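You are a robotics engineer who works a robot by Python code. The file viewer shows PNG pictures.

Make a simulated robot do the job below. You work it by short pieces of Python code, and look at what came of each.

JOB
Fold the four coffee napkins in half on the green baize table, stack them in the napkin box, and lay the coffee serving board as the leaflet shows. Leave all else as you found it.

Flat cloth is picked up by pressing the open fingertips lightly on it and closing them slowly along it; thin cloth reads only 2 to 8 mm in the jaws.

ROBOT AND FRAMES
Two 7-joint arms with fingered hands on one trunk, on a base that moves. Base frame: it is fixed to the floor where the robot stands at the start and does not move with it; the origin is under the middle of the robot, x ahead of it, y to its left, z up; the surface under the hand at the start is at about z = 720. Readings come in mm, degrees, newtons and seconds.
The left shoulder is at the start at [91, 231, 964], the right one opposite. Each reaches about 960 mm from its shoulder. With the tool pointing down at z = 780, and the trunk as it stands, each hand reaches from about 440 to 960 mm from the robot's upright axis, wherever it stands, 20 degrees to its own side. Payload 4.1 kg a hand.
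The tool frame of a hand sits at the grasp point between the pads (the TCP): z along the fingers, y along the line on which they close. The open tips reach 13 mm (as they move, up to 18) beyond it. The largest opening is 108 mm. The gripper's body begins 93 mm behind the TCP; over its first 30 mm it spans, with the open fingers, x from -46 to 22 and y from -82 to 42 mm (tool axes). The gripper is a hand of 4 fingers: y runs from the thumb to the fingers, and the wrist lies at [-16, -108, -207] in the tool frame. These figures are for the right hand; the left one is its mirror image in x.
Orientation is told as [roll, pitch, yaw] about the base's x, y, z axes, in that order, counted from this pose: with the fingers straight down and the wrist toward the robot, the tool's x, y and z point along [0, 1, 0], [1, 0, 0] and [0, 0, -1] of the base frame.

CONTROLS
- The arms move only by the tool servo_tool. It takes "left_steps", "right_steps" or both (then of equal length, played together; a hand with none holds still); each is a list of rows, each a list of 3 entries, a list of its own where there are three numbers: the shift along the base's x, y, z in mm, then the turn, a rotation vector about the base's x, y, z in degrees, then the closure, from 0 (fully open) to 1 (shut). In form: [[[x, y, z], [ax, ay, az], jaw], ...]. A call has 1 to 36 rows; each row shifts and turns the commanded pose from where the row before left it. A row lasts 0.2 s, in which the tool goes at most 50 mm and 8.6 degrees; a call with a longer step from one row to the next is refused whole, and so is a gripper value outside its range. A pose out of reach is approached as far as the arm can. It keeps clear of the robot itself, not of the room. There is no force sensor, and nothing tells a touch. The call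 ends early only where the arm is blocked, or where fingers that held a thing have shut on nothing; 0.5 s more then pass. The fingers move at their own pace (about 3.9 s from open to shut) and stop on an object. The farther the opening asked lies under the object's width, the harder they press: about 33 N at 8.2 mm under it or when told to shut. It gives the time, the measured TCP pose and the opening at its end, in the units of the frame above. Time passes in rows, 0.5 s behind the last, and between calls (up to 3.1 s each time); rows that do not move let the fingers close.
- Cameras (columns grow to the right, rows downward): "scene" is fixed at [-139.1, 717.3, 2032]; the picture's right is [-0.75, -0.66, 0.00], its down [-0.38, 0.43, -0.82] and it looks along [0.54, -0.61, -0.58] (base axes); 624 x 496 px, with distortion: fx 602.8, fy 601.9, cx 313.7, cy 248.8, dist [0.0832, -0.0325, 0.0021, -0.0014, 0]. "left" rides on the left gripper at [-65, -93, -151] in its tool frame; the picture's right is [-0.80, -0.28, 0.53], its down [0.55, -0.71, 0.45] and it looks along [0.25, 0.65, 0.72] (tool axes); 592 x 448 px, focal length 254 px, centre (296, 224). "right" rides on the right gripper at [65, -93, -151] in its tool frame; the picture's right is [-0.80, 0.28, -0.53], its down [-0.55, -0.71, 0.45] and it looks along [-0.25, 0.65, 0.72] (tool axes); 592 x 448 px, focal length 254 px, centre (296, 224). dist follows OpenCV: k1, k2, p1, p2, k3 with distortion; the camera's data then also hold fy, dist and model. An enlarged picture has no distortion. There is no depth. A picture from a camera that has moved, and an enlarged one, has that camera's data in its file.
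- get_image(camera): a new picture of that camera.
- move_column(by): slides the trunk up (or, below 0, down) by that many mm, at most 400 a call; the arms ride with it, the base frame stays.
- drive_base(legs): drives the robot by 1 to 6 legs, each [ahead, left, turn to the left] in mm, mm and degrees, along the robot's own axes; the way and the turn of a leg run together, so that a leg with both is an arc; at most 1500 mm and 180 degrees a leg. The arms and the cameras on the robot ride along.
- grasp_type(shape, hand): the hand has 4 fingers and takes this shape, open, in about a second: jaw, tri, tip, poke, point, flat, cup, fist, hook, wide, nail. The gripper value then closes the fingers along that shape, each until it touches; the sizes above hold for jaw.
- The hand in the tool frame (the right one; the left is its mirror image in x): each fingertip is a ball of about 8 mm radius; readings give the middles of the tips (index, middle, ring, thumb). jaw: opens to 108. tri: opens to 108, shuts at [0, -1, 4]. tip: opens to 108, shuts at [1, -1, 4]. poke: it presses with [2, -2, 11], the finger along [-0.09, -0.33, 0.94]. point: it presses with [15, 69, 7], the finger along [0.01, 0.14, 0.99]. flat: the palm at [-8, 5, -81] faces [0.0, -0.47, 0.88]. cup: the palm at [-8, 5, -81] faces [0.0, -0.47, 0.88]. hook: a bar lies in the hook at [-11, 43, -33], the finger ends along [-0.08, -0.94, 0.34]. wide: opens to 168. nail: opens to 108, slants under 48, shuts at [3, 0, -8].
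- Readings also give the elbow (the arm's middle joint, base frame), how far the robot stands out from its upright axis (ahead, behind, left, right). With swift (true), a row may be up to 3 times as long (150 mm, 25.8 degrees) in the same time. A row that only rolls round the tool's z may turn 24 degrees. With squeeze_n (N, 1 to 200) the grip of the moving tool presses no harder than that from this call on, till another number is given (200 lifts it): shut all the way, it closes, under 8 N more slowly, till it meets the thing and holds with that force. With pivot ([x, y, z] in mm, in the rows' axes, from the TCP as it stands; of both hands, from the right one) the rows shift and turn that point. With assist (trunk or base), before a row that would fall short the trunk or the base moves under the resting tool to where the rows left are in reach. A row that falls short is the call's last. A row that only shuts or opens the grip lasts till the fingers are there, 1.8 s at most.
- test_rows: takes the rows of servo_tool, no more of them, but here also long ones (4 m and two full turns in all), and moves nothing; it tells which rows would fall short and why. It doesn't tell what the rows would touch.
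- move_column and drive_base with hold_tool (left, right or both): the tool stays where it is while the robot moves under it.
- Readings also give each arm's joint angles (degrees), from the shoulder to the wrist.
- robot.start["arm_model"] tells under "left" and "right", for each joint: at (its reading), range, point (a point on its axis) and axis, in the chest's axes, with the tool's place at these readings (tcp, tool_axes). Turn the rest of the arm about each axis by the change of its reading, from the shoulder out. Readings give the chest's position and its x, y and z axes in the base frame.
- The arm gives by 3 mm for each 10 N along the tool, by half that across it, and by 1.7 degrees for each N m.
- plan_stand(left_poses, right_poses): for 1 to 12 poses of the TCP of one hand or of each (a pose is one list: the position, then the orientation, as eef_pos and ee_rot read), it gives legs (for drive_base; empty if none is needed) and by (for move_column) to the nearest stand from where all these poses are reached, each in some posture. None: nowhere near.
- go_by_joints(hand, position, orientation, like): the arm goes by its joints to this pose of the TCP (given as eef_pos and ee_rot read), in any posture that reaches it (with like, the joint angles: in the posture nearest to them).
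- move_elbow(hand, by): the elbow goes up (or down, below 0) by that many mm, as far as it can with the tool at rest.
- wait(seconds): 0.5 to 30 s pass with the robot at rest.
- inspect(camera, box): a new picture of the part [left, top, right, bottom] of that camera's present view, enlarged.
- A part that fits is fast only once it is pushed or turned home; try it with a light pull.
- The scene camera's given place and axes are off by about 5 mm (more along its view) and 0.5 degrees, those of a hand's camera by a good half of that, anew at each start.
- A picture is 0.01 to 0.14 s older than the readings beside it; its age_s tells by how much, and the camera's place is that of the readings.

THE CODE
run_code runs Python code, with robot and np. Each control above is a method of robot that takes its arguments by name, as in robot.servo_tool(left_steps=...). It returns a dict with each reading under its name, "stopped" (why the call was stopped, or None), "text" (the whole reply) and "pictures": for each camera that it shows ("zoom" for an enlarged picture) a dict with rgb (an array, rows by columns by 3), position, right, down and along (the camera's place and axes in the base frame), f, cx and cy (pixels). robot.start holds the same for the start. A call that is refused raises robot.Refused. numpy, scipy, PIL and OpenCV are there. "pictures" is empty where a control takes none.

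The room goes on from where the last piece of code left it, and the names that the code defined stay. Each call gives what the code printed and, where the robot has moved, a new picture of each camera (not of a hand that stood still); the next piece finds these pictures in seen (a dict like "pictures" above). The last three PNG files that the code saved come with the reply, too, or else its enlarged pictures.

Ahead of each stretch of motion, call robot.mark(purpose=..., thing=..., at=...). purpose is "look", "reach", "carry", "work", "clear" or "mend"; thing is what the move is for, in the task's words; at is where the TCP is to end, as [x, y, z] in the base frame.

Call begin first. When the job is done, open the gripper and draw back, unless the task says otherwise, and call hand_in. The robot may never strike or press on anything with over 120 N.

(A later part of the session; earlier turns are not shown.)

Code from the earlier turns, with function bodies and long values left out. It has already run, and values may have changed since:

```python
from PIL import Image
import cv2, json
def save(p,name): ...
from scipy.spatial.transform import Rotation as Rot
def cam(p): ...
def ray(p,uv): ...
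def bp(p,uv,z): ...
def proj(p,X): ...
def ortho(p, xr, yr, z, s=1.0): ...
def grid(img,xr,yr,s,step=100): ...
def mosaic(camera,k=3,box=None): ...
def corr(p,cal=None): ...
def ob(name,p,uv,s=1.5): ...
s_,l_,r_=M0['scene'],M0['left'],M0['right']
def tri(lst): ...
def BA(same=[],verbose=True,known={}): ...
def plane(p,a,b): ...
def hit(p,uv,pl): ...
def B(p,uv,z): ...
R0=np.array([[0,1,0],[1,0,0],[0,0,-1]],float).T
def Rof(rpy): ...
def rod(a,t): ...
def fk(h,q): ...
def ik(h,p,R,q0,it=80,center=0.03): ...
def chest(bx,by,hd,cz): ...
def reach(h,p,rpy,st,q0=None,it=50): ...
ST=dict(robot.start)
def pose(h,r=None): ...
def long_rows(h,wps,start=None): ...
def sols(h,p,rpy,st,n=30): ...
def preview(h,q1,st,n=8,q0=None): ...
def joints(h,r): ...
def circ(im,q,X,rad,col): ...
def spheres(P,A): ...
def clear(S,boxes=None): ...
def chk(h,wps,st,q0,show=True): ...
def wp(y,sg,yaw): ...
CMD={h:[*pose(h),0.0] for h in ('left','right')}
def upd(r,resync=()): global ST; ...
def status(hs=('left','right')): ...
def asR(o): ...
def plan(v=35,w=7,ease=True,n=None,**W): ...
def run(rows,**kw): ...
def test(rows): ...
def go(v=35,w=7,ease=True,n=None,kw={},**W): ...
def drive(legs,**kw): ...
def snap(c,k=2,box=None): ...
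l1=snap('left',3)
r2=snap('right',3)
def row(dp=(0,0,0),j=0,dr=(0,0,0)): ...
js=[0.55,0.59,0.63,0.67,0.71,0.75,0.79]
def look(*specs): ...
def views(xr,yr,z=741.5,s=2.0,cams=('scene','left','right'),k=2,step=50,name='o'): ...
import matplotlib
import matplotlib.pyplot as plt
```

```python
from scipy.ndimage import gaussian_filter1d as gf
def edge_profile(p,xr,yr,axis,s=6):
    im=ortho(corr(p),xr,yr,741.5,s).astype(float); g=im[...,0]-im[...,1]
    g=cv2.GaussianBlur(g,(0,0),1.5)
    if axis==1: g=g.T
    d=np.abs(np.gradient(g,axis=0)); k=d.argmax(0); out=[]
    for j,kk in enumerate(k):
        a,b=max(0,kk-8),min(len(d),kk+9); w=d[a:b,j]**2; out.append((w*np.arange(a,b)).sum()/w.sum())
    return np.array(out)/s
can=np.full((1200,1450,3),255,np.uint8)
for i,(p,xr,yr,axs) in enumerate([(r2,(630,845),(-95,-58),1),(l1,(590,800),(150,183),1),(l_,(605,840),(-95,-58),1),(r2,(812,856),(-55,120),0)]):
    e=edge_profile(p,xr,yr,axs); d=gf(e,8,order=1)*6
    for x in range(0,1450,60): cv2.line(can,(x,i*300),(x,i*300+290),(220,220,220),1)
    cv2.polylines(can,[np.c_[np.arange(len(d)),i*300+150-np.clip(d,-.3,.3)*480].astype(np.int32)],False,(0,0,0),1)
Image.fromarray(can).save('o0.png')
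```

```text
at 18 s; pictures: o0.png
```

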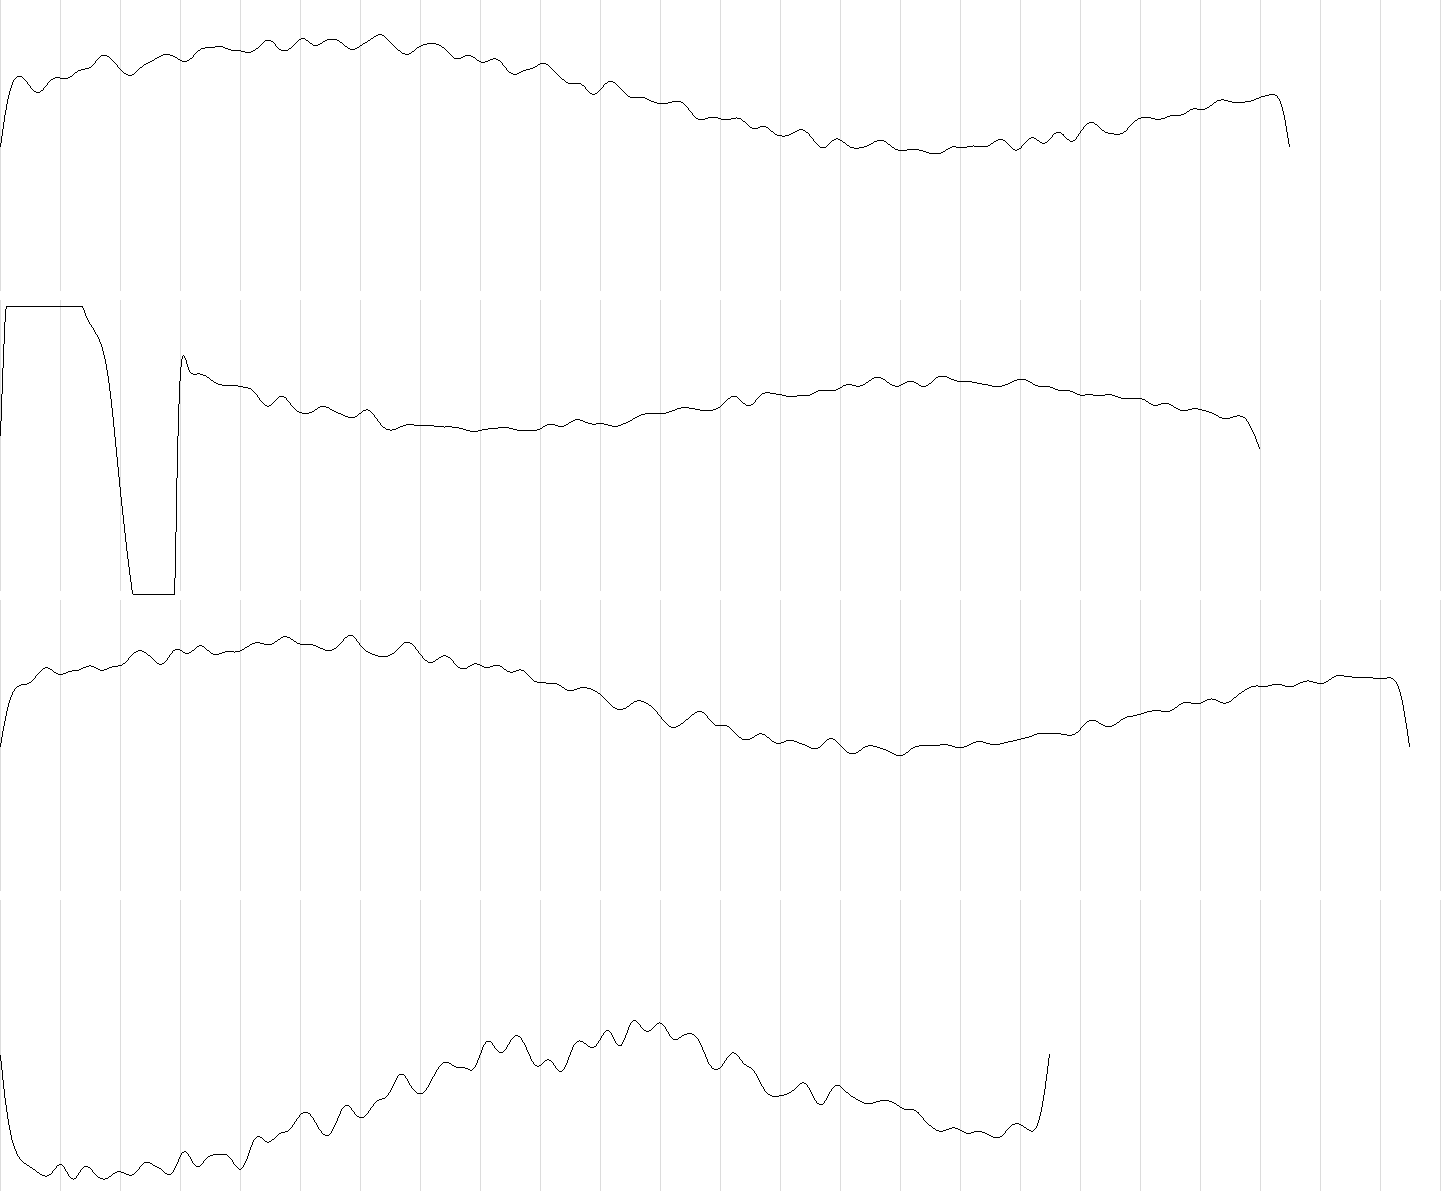

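```python
def Ryp(yaw,pit,roll=0): return Rot.from_euler('z',yaw,degrees=True).as_matrix()@Rot.from_euler('y',pit,degrees=True).as_matrix()@Rot.from_euler('x',roll,degrees=True).as_matrix()@R0
robot.mark(purpose='mend',thing='pink coffee napkin',at=[706,-50,750])
Rg=Ryp(3.7,-0.8)
go(ease=False,left=[([698,137,760],None,0.79,5),([694,137,759],Rg,0.05),([694,137,749.5],Rg,0.05,3.5)],right=[([721,-48,760],None,0.79,5),([706,-50,759],Rg,0.05),([706,-50,749.5],Rg,0.05,3.5)])
status()
robot.mark(purpose='work',thing='pink coffee napkin',at=[706,-50,750])
def pinch_rows(j1,yaw,z=None,dj=0.04,shift={},tilt=1.4,pmax=3.5):
    out={}
    for h in ('left','right'):
        p,R,j0=CMD[h]; n=int(np.ceil(abs(j1-j0)/dj-1e-6)); rows=[]; yw=yaw[h] if isinstance(yaw,dict) else yaw
        for i in range(n):
            j=j0+(j1-j0)*(i+1)/n; sp=108*(1-j)+16
            Q=Ryp(yw,-min(pmax,np.degrees(np.arctan(tilt/sp))+0.1))
            dp=np.array(shift.get(h,(0,0,0)),float)/n
            if z is not None and i==0: dp=dp+[0,0,z-p[2]]
            rows.append(row(dp,j,np.degrees(Rot.from_matrix(Q@R.T).as_rotvec()))); R=Q
        out[h]=rows
    return out
run(pinch_rows(0.25,3.7)); status()
V=views((520,880),(-130,220),s=1.8)
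```

```text
left [693.5 136.  752.7] [-0.3, -1.0, 3.5] d [-0.5 -1.   3.2] [-0.3 -0.2 -0.2] gap 102.3 tips [[-8.6, 59.4, 3.9], [9.8, 59.4, 4.0], [27.0, 59.6, -0.1], [6.6, -58.5, 3.2]] q [88, 41, -77, 60, -110, 61, -133]
right [705.5 -49.4 752. ] [0.2, -1.1, 3.7] d [-0.5  0.6  2.5] [ 0.2 -0.3  0. ] gap 102.3 tips [[9.0, 59.4, 4.9], [-9.4, 58.2, 3.4], [-28.0, 58.8, 1.5], [-7.5, -58.6, 2.7]] q [84, 33, -76, 74, 57, -65, 62]
t 23.0 base [-125.9, 10.5, -0.1] chest [-123.9, 10.5, 937.8] stopped None
STOPPED clock: 24.7
left_eef_pos: [693.9, 135.2, 753.0]
left_ee_rot: [-0.2, -1.1, 3.6]
left_finger_gap: 95.5
left_shape: jaw
left_fingertips: [[-9.0, 54.0, 4.8], [9.3, 55.1, 4.4], [28.3, 55.5, 0.2], [6.6, -55.8, 3.1]]
left_joint angles: [88.4, 40.8, -77.5, 59.8, -110.5, 61.0, -132.5]
left_elbow: [327.0, 363.0, 992.0]
right_eef_pos: [706.4, -49.4, 752.3]
right_ee_rot: [0.2, -1.0, 3.7]
right_finger_gap: 94.9
right_shape: jaw
right_fingertips: [[8.7, 54.2, 4.0], [-10.4, 54.4, 4.0], [-28.0, 55.6, 0.9], [-7.1, -55.9, 2.4]]
right_joint angles: [83.9, 33.1, -75.7, 74.2, 56.9, -64.9, 62.2]
right_elbow: [339.0, -306.0, 948.0]
left joints allow a turn about the tool's z of: [20.0, -70.0]
right joints allow a turn about the tool's z of: [30.0, -70.0]
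trunk travel left (down, up): [-444.0, 496.0]
robot x, y, heading: [-125.9, 10.5, -0.1]
stands out: [920.0, 290.0, 430.0, 390.0]
chest position: [-123.2, 10.6, 937.5]
chest axes: [[1.0, -0.0012, -0.0051], [0.0012, 1.0, -0.0002], [0.0051, 0.0002, 1.0]]
stopped in row 2 (right hand): the held thing left the tool; the commanded pose is now the measured one
Traceback (most recent call last):
  File "code24", line 20, in <module>
    run(pinch_rows(0.25,3.7)); status()
    ~~~^^^^^^^^^^^^^^^^^^^^^^
  File "code14", line 49, in run
    print('STOPPED',r['text']); upd(r,rows.keys()); raise RuntimeError('stopped: '+str(r['stopped']))
                                                    ^^^^^^^^^^^^^^^^^^^^^^^^^^^^^^^^^^^^^^^^^^^^^^^^^
RuntimeError: stopped: stopped in row 2 (right hand): the held thing left the tool; the commanded pose is now the measured one
at 25 s; pictures: scene, right, left
```

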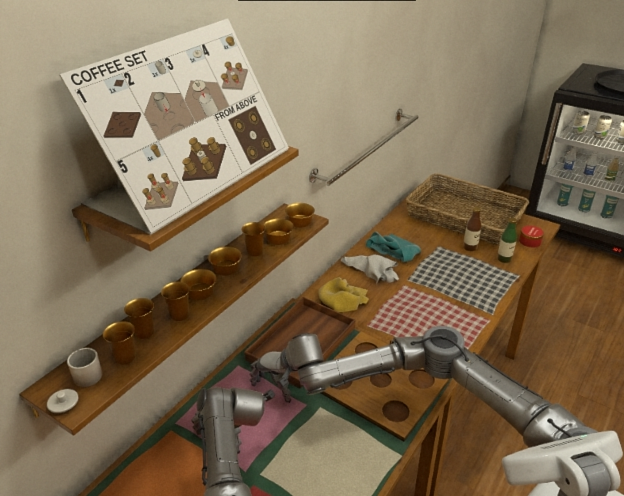

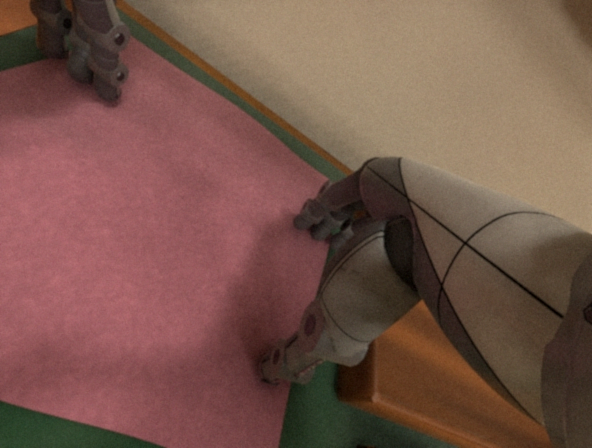

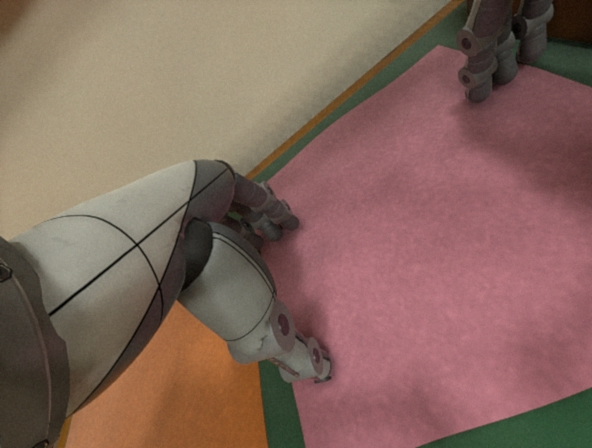

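```python
status()
V=views((520,880),(-130,220),s=1.8)
r=robot.inspect(camera='left',box=[400,0,592,150]); save(r['pictures']['zoom'],'o1.png')
r=robot.inspect(camera='right',box=[0,0,192,150]); save(r['pictures']['zoom'],'o2.png')
```

```text
left [693.9 135.2 753. ] [-0.2, -1.1, 3.6] d [0. 0. 0.] [0. 0. 0.] gap 95.5 tips [[-9.0, 54.0, 4.8], [9.3, 55.1, 4.4], [28.3, 55.5, 0.2], [6.6, -55.8, 3.1]] q [88, 41, -78, 60, -110, 61, -132]
right [706.4 -49.4 752.3] [0.2, -1.0, 3.7] d [0. 0. 0.] [0. 0. 0.] gap 94.9 tips [[8.7, 54.2, 4.0], [-10.4, 54.4, 4.0], [-28.0, 55.6, 0.9], [-7.1, -55.9, 2.4]] q [84, 33, -76, 74, 57, -65, 62]
t 24.7 base [-125.9, 10.5, -0.1] chest [-123.2, 10.6, 937.5] stopped stopped in row 2 (right hand): the held thing left the tool; the commanded pose is now the measured one
at 25 s; pictures: o0.png, o1.png, o2.png
```

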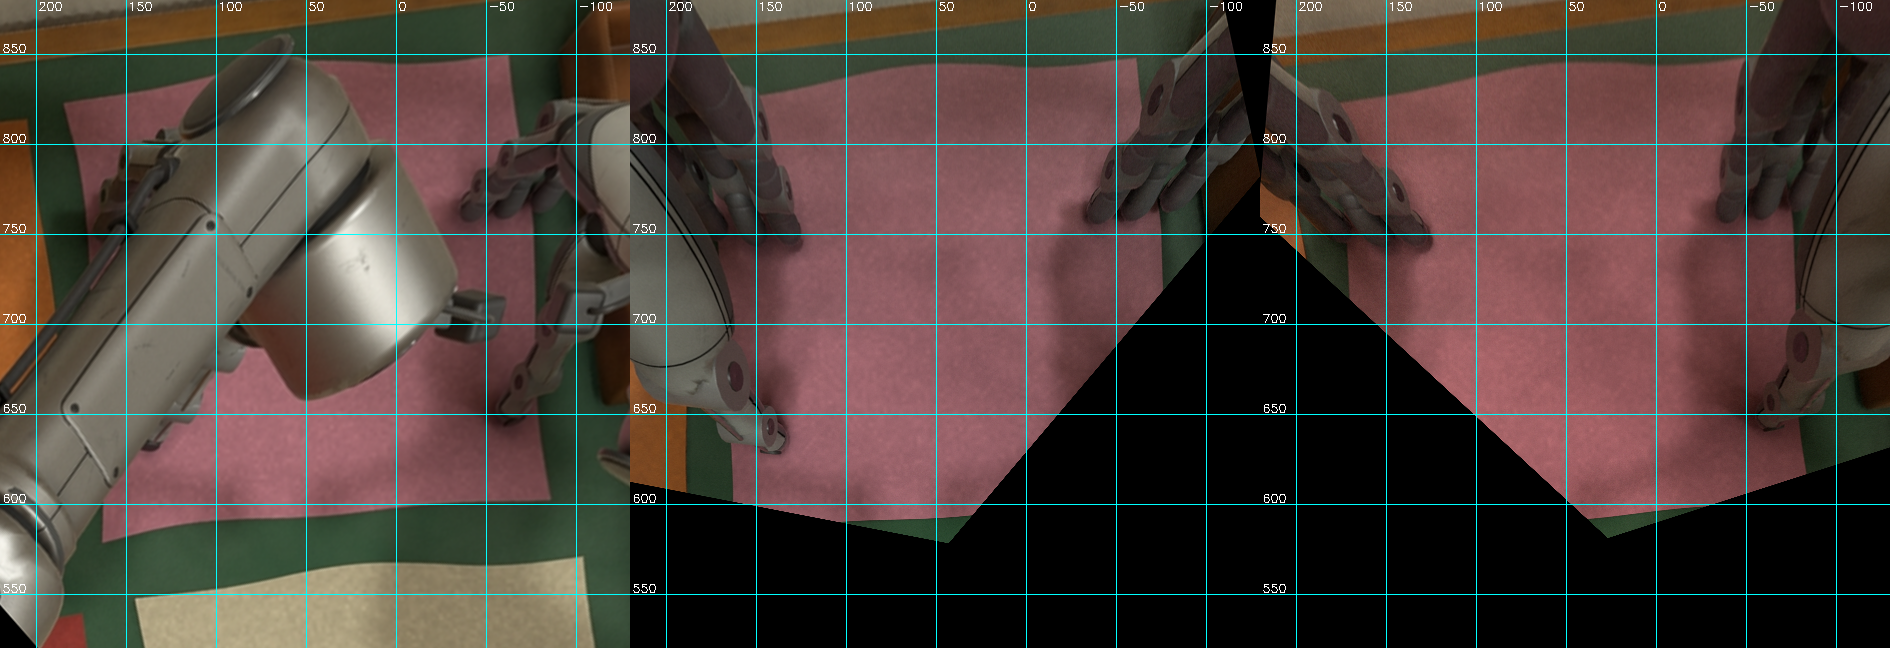

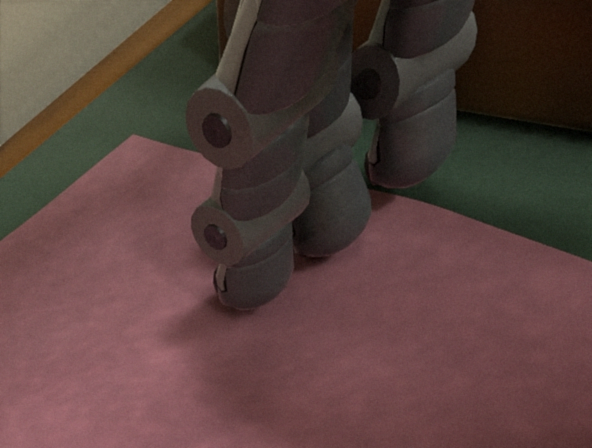

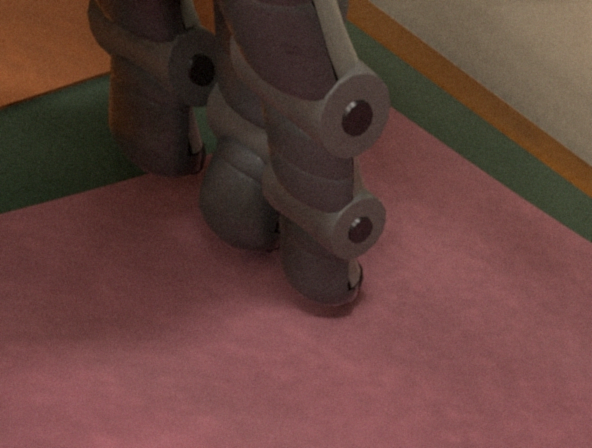

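```python
robot.mark(purpose='mend',thing='pink coffee napkin',at=[723,-46,764])
for h in CMD: CMD[h][2]=0.12
Rg=Ryp(5.8,-1.2)
go(ease=False,left=[([694,135,763],None,0.12,5),([704,138,765],Rg,0.12,6)],right=[([706.4,-49.4,763],None,0.12,5),([723,-46,765],Rg,0.12,6)])
status()
V=views((520,880),(-130,220),s=1.8)
```

```text
left [703.8 138.9 764.5] [0.0, -1.0, 5.8] d [-0.2  0.9 -0.5] [-0.   0.2  0. ] gap 94.9 tips [[-9.7, 55.2, 3.7], [9.3, 55.1, 4.4], [28.3, 55.5, 0.2], [6.6, -55.8, 3.1]] q [90, 40, -77, 57, -110, 62, -133]
right [723.1 -45.4 765.1] [0.1, -1.4, 5.7] d [0.1 0.6 0.1] [ 0.1 -0.2 -0.1] gap 94.2 tips [[8.7, 54.2, 4.0], [-10.4, 54.4, 4.0], [-28.0, 55.6, 0.9], [-5.2, -54.9, 3.1]] q [85, 31, -75, 69, 59, -63, 57]
t 26.4 base [-125.9, 10.5, -0.1] chest [-122.7, 10.6, 937.6] stopped None
at 26 s; pictures: scene, right, left, o0.png
```

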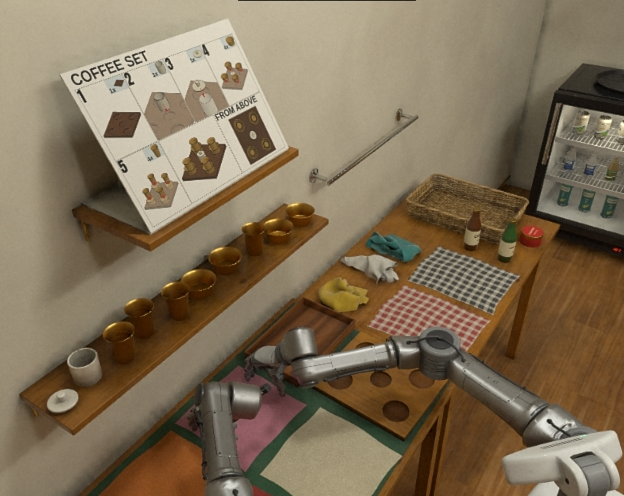

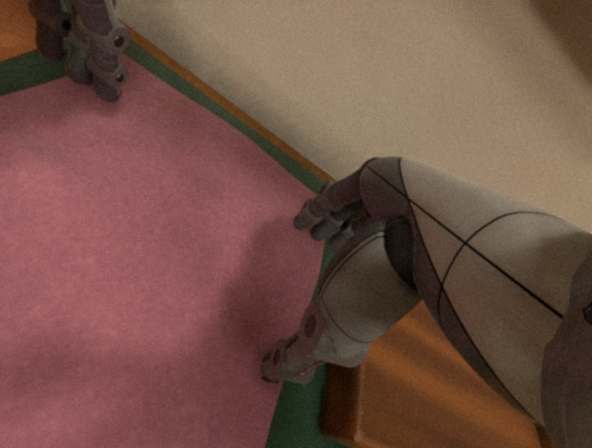

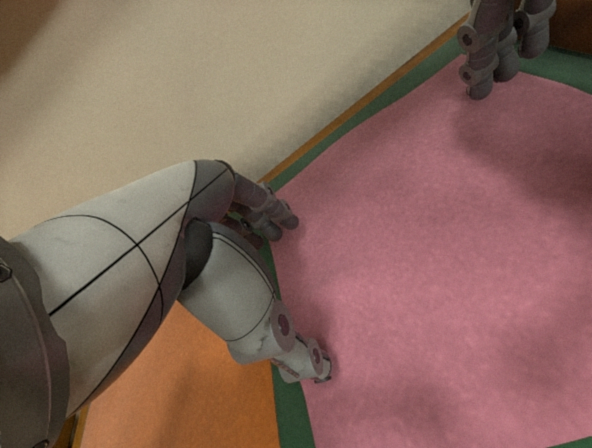

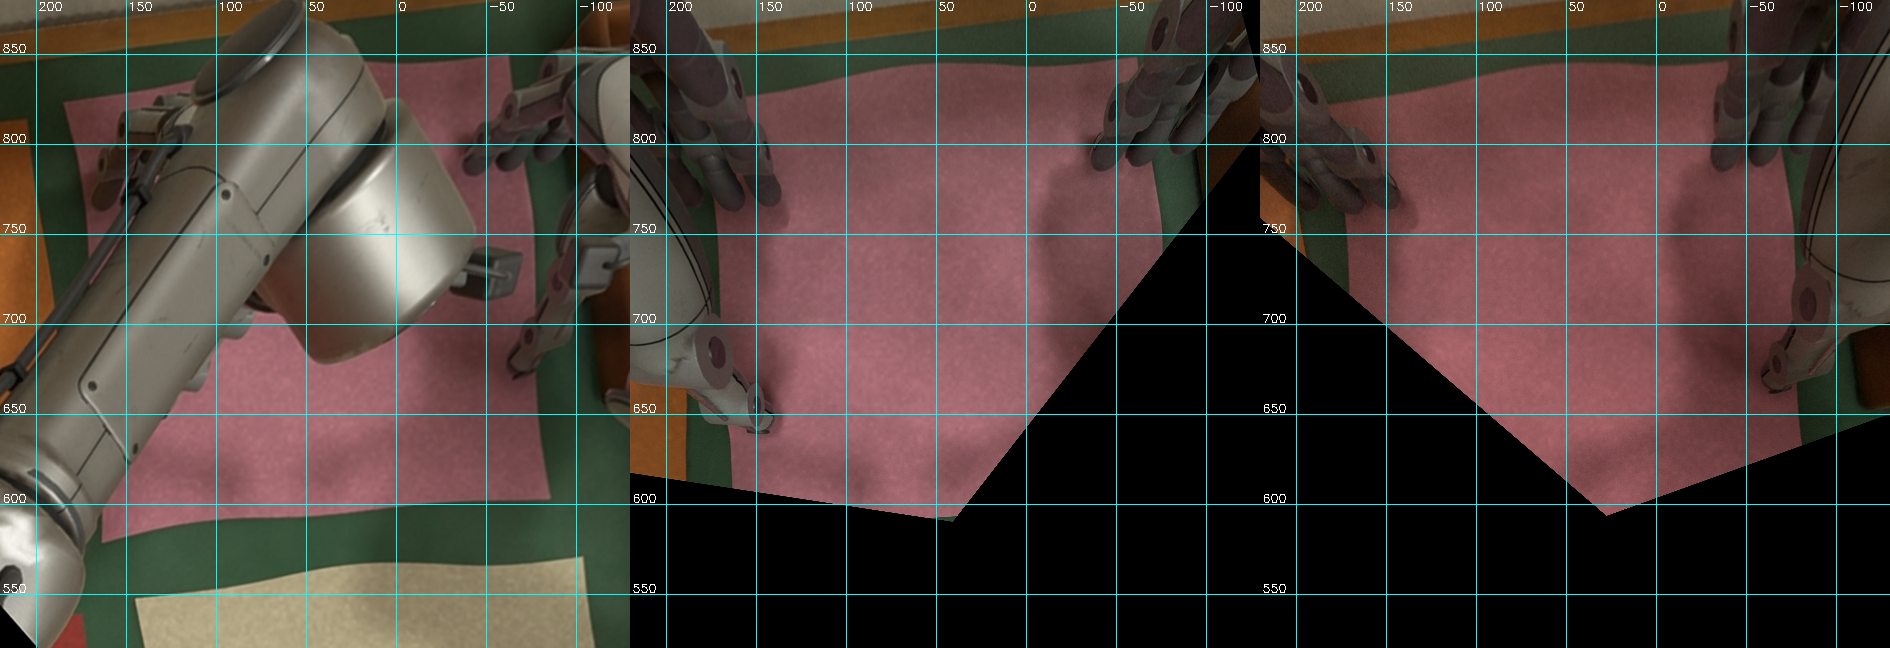

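```python
robot.mark(purpose='work',thing='pink coffee napkin',at=[723,-44,751])
go(ease=False,left=[([704,138,756],Rg,0.12,6),([704,138,750.5],Rg,0.12,3)],right=[([723,-44,756],Rg,0.12,6),([723,-44,750.3],Rg,0.12,3)])
status()
try: run(pinch_rows(0.40,5.8,dj=0.035,tilt=2.0,pmax=4))
except RuntimeError as e: print(e)
status()
V=views((520,880),(-130,220),s=1.8)
```

```text
left [703.7 138.7 752.7] [0.0, -1.1, 5.7] d [-0.3  0.7  2.2] [-0.   0.1 -0.1] gap 94.9 tips [[-9.7, 55.2, 3.7], [9.3, 55.1, 4.4], [28.3, 55.5, 0.2], [7.0, -54.7, 2.9]] q [89, 39, -78, 57, -111, 61, -132]
right [723.  -43.3 752.2] [0.1, -1.3, 5.7] d [0.  0.7 1.9] [ 0.1 -0.1 -0.1] gap 93.8 tips [[8.7, 54.2, 4.0], [-10.4, 54.4, 4.0], [-28.0, 55.6, 0.9], [-5.2, -54.9, 3.1]] q [84, 30, -75, 68, 58, -62, 57]
t 27.4 base [-125.9, 10.5, -0.1] chest [-123.7, 10.6, 937.9] stopped None
STOPPED clock: 29.0
left_eef_pos: [704.3, 137.8, 753.2]
left_ee_rot: [0.1, -1.0, 5.8]
left_finger_gap: 93.2
left_shape: jaw
left_fingertips: [[-9.1, 53.3, 4.5], [10.5, 53.9, 4.5], [28.2, 53.8, -0.1], [7.3, -57.9, 2.0]]
left_joint angles: [88.9, 39.2, -77.8, 56.4, -110.7, 61.6, -132.2]
left_elbow: [331.0, 352.0, 991.9]
right_eef_pos: [723.7, -43.3, 752.1]
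right_ee_rot: [0.0, -1.1, 5.7]
right_finger_gap: 90.1
right_shape: jaw
right_fingertips: [[9.2, 52.6, 3.4], [-10.1, 53.4, 4.3], [-27.4, 54.7, 1.4], [-7.1, -57.1, 2.5]]
right_joint angles: [84.5, 30.3, -75.1, 67.9, 58.6, -62.6, 56.8]
right_elbow: [342.0, -287.0, 946.0]
left joints allow a turn about the tool's z of: [20.0, -60.0]
right joints allow a turn about the tool's z of: [30.0, -50.0]
trunk travel left (down, up): [-445.0, 495.0]
robot x, y, heading: [-125.9, 10.5, -0.1]
stands out: [930.0, 290.0, 420.0, 370.0]
chest position: [-123.0, 10.6, 937.5]
chest axes: [[1.0, -0.0012, -0.0053], [0.0012, 1.0, -0.0003], [0.0053, 0.0003, 1.0]]
stopped in row 1 (right hand): the held thing left the tool; the commanded pose is now the measured one
stopped: stopped in row 1 (right hand): the held thing left the tool; the commanded pose is now the measured one
left [704.3 137.8 753.2] [0.1, -1.0, 5.8] d [0. 0. 0.] [0. 0. 0.] gap 93.2 tips [[-9.1, 53.3, 4.5], [10.5, 53.9, 4.5], [28.2, 53.8, -0.1], [7.3, -57.9, 2.0]] q [89, 39, -78, 56, -111, 62, -132]
right [723.7 -43.3 752.1] [0.0, -1.1, 5.7] d [0. 0. 0.] [0. 0. 0.] gap 90.1 tips [[9.2, 52.6, 3.4], [-10.1, 53.4, 4.3], [-27.4, 54.7, 1.4], [-7.1, -57.1, 2.5]] q [84, 30, -75, 68, 59, -63, 57]
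t 29.0 base [-125.9, 10.5, -0.1] chest [-123.0, 10.6, 937.5] stopped stopped in row 1 (right hand): the held thing left the tool; the commanded pose is now the measured one
at 29 s; pictures: scene, right, left, o0.png
```

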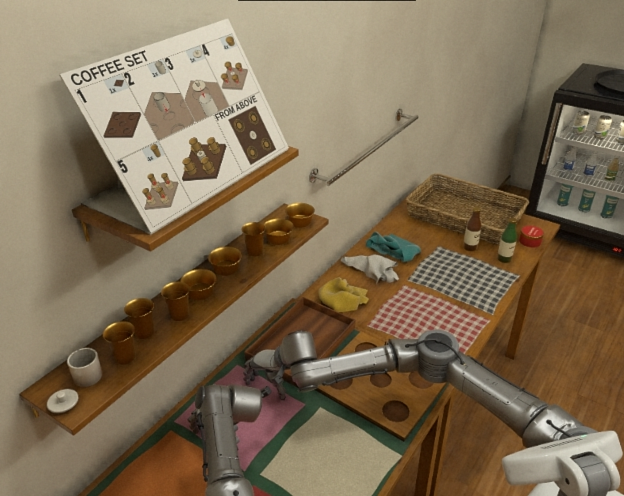

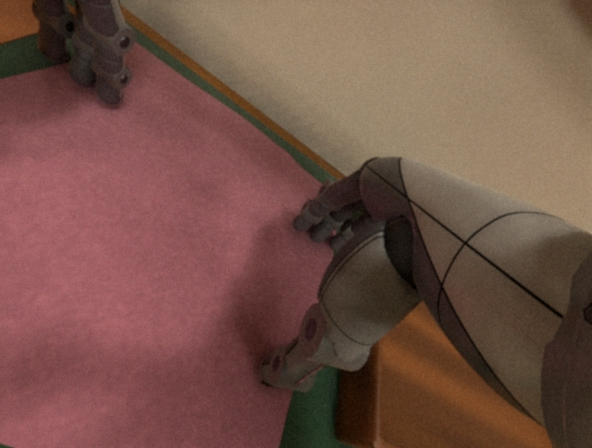

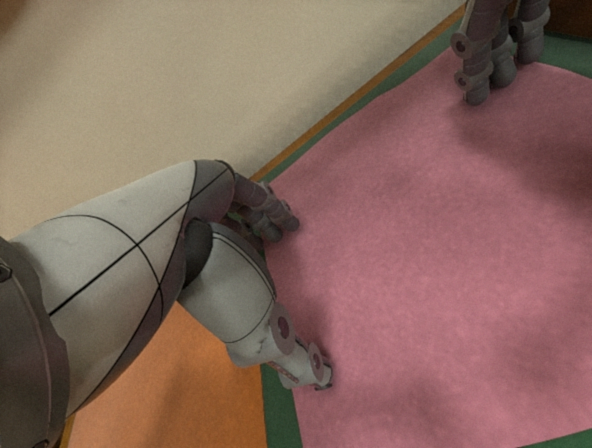

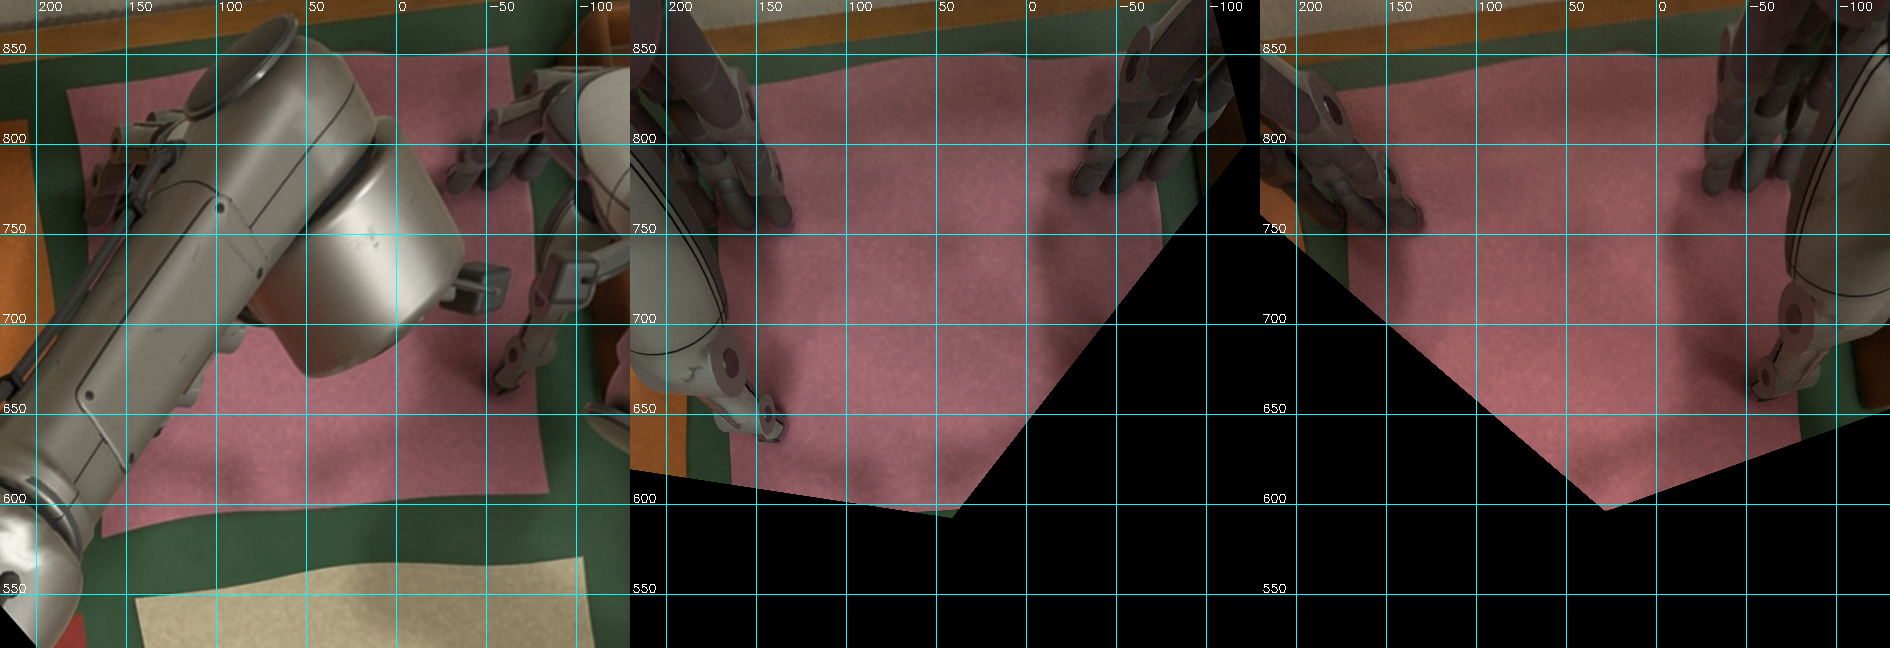

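```python
for h in CMD: CMD[h][2]=0.155
rows=pinch_rows(0.50,5.8,dj=0.045,tilt=2.0,pmax=4)
for h in rows: rows[h][0][0][2]=-0.8; rows[h][1][0][2]=-0.5
def run_q(rows,**kw):
    try: run(rows,**kw); return True
    except RuntimeError as e:
        for h in rows: CMD[h][2]=float(np.clip(1-ST[h+'_finger_gap']/108,0,1))
        return False
def run(rows,**kw):
    N=len(next(iter(rows.values()))); k=int(np.ceil(N/36)); cuts=np.linspace(0,N,k+1).astype(int)
    for a,b in zip(cuts[:-1],cuts[1:]):
        r=robot.servo_tool(**{h+'_steps':x[a:b] for h,x in rows.items()},**kw)
        for h,x in rows.items():
            for dp,dr,j in x[a:b]:
                CMD[h][0]=CMD[h][0]+dp; CMD[h][1]=Rot.from_rotvec(np.radians(dr)).as_matrix()@CMD[h][1]; CMD[h][2]=j
        upd(r)
        if r['stopped']:
            print('STOPPED',r['stopped']); upd(r,rows.keys()); raise RuntimeError('stopped: '+str(r['stopped']))
    return r
run_q(rows); status()
V=views((520,880),(-130,220),s=1.8)
```

```text
left [703.9 138.4 753.4] [-0.2, -1.2, 5.8] d [-0.4  0.6  1.5] [-0.3  0.5 -0. ] gap 53.4 tips [[-8.1, 35.3, 3.9], [9.7, 33.9, 3.7], [27.4, 35.0, 0.1], [3.1, -33.9, 2.6]] q [89, 40, -78, 57, -111, 61, -132]
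right [724.1 -43.3 752.7] [-0.1, -1.8, 5.7] d [0.4 0.  1.9] [-0.1 -0.1 -0.1] gap 43.5 tips [[7.8, 29.9, 4.1], [-10.4, 32.3, 3.7], [-28.0, 33.6, 1.1], [-1.0, -23.7, 1.6]] q [84, 30, -75, 68, 58, -62, 57]
t 31.1 base [-125.9, 10.5, -0.1] chest [-123.4, 10.5, 937.8] stopped None
at 32 s; pictures: scene, right, left, o0.png
```

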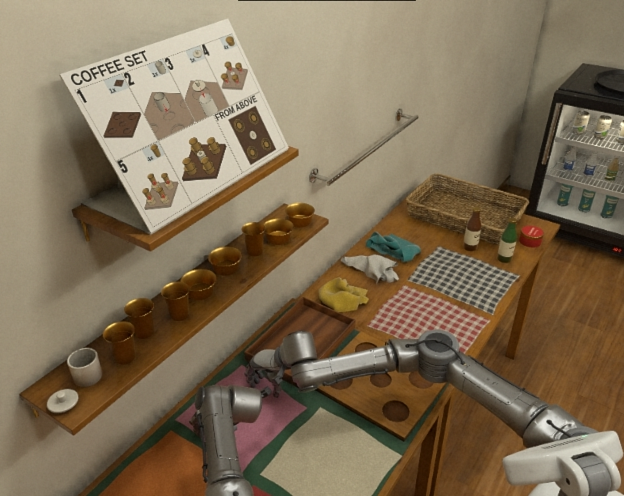

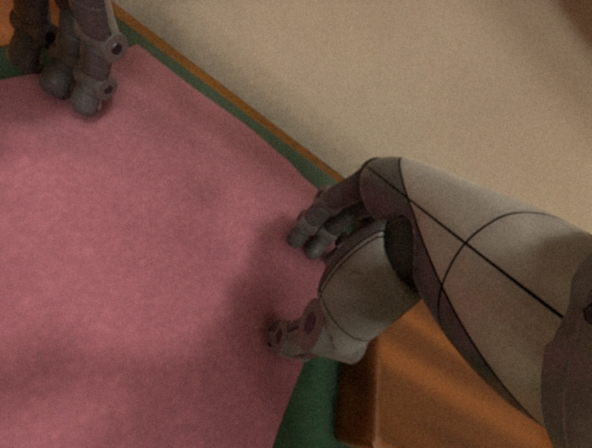

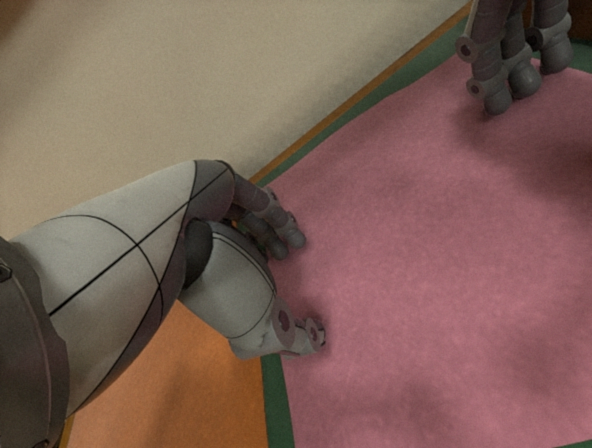

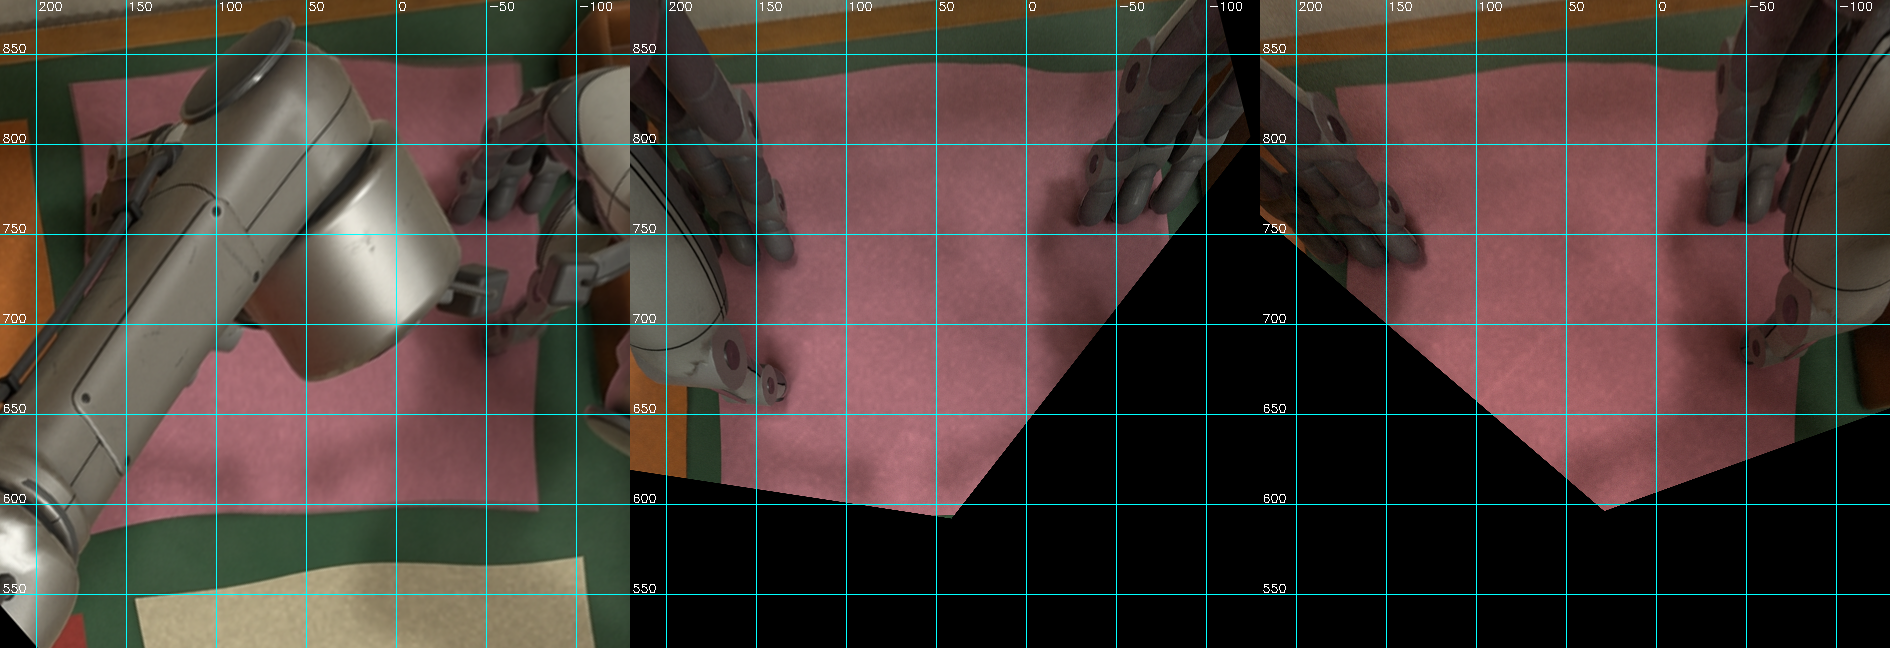

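```python
rows=pinch_rows(1.0,5.8,dj=0.04,tilt=1.5,pmax=3.5)
for h in rows: rows[h][0][0][2]=-0.5; rows[h][1][0][2]=-0.5
run_q(rows); status()
V=views((520,880),(-130,220),s=1.8)
r=robot.inspect(camera='left',box=[400,0,592,170]); save(r['pictures']['zoom'],'o1.png')
r=robot.inspect(camera='right',box=[220,210,360,340]); save(r['pictures']['zoom'],'o2.png')
```

```text
left [703.3 137.7 752.1] [-0.3, -3.2, 5.8] d [-1.  -0.1  1.2] [-0.3  0.3 -0. ] gap 4.8 tips [[-12.2, 12.0, 3.7], [9.1, 9.5, 2.6], [26.9, 7.0, -0.4], [-2.9, 2.7, -1.8]] q [89, 40, -78, 59, -113, 60, -129]
right [723.2 -42.  751.9] [0.5, -3.5, 5.7] d [-0.5  1.3  2.1] [ 0.5  0.1 -0.1] gap 4.4 tips [[9.6, 10.3, 4.4], [-9.8, 7.3, 3.2], [-27.3, 6.6, 0.1], [2.8, 2.3, -2.3]] q [83, 31, -75, 70, 55, -61, 60]
t 35.2 base [-125.9, 10.5, -0.1] chest [-123.8, 10.7, 937.7] stopped None
at 36 s; pictures: scene, right, left, o0.png, o1.png, o2.png
```

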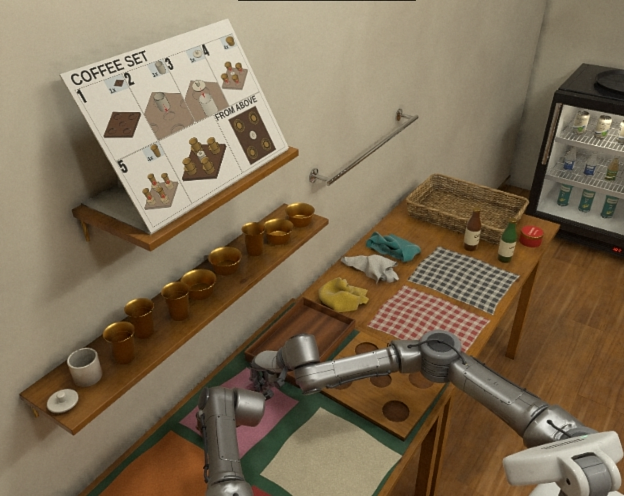

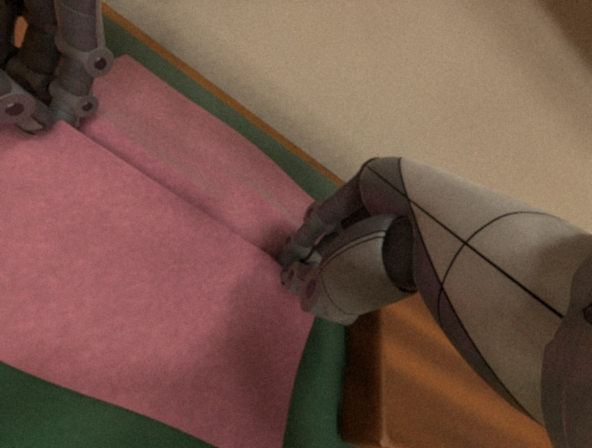

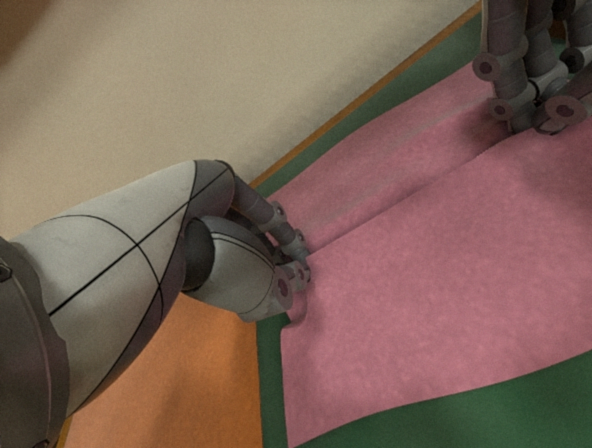

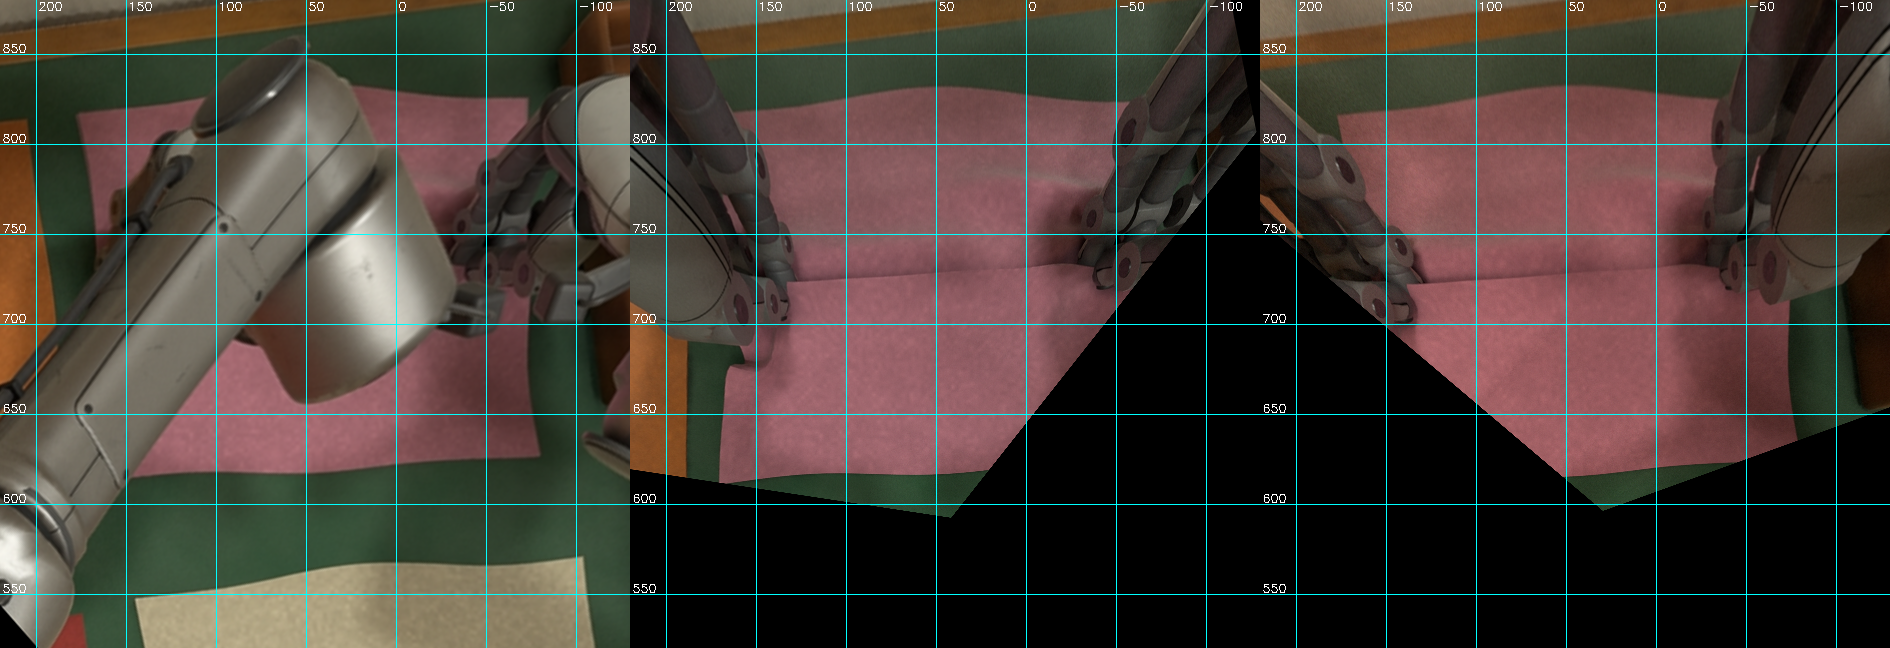

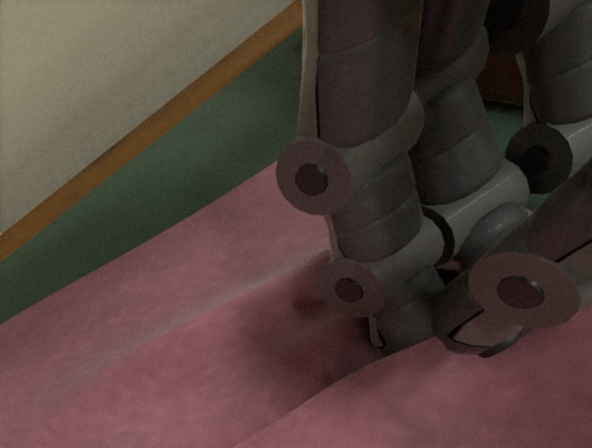

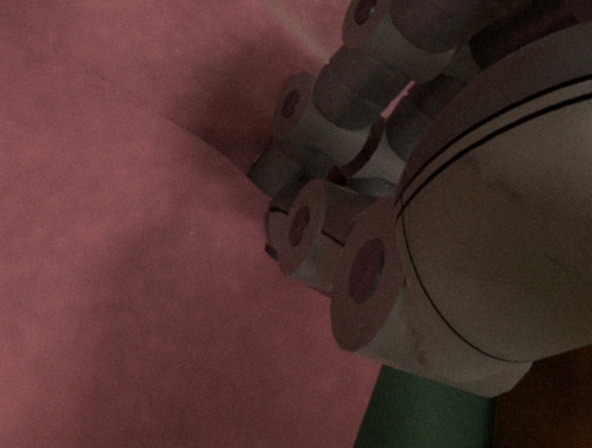

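```python
go(v=8,left=[([700,138,792],None)],right=[([720,-44,792],None)]); status()
look(('left',[250,60,592,448]),('right',[0,60,342,448]),('scene',[170,340,330,470]))
```

```text
left [699.6 138.2 790.9] [-0.2, -3.0, 5.8] d [-0.4  0.2 -1.1] [-0.2  0.5 -0. ] gap 3.7 tips [[-9.0, 14.1, 5.3], [11.0, 5.5, 3.2], [27.6, 5.3, 0.5], [-3.2, 4.9, -2.3]] q [92, 42, -78, 60, -111, 63, -130]
right [719.8 -43.1 791.8] [0.0, -3.6, 5.8] d [-0.2  0.9 -0.2] [ 0.  -0.1  0. ] gap 1.4 tips [[10.9, 10.6, 4.1], [-11.0, 6.1, 3.4], [-28.0, 2.4, -0.3], [2.6, 2.1, -0.5]] q [86, 33, -73, 72, 57, -65, 58]
t 37.6 base [-126.0, 10.5, -0.1] chest [-122.7, 10.7, 937.6] stopped None
at 38 s; pictures: scene, right, left, o0.png, o1.png, o2.png
```

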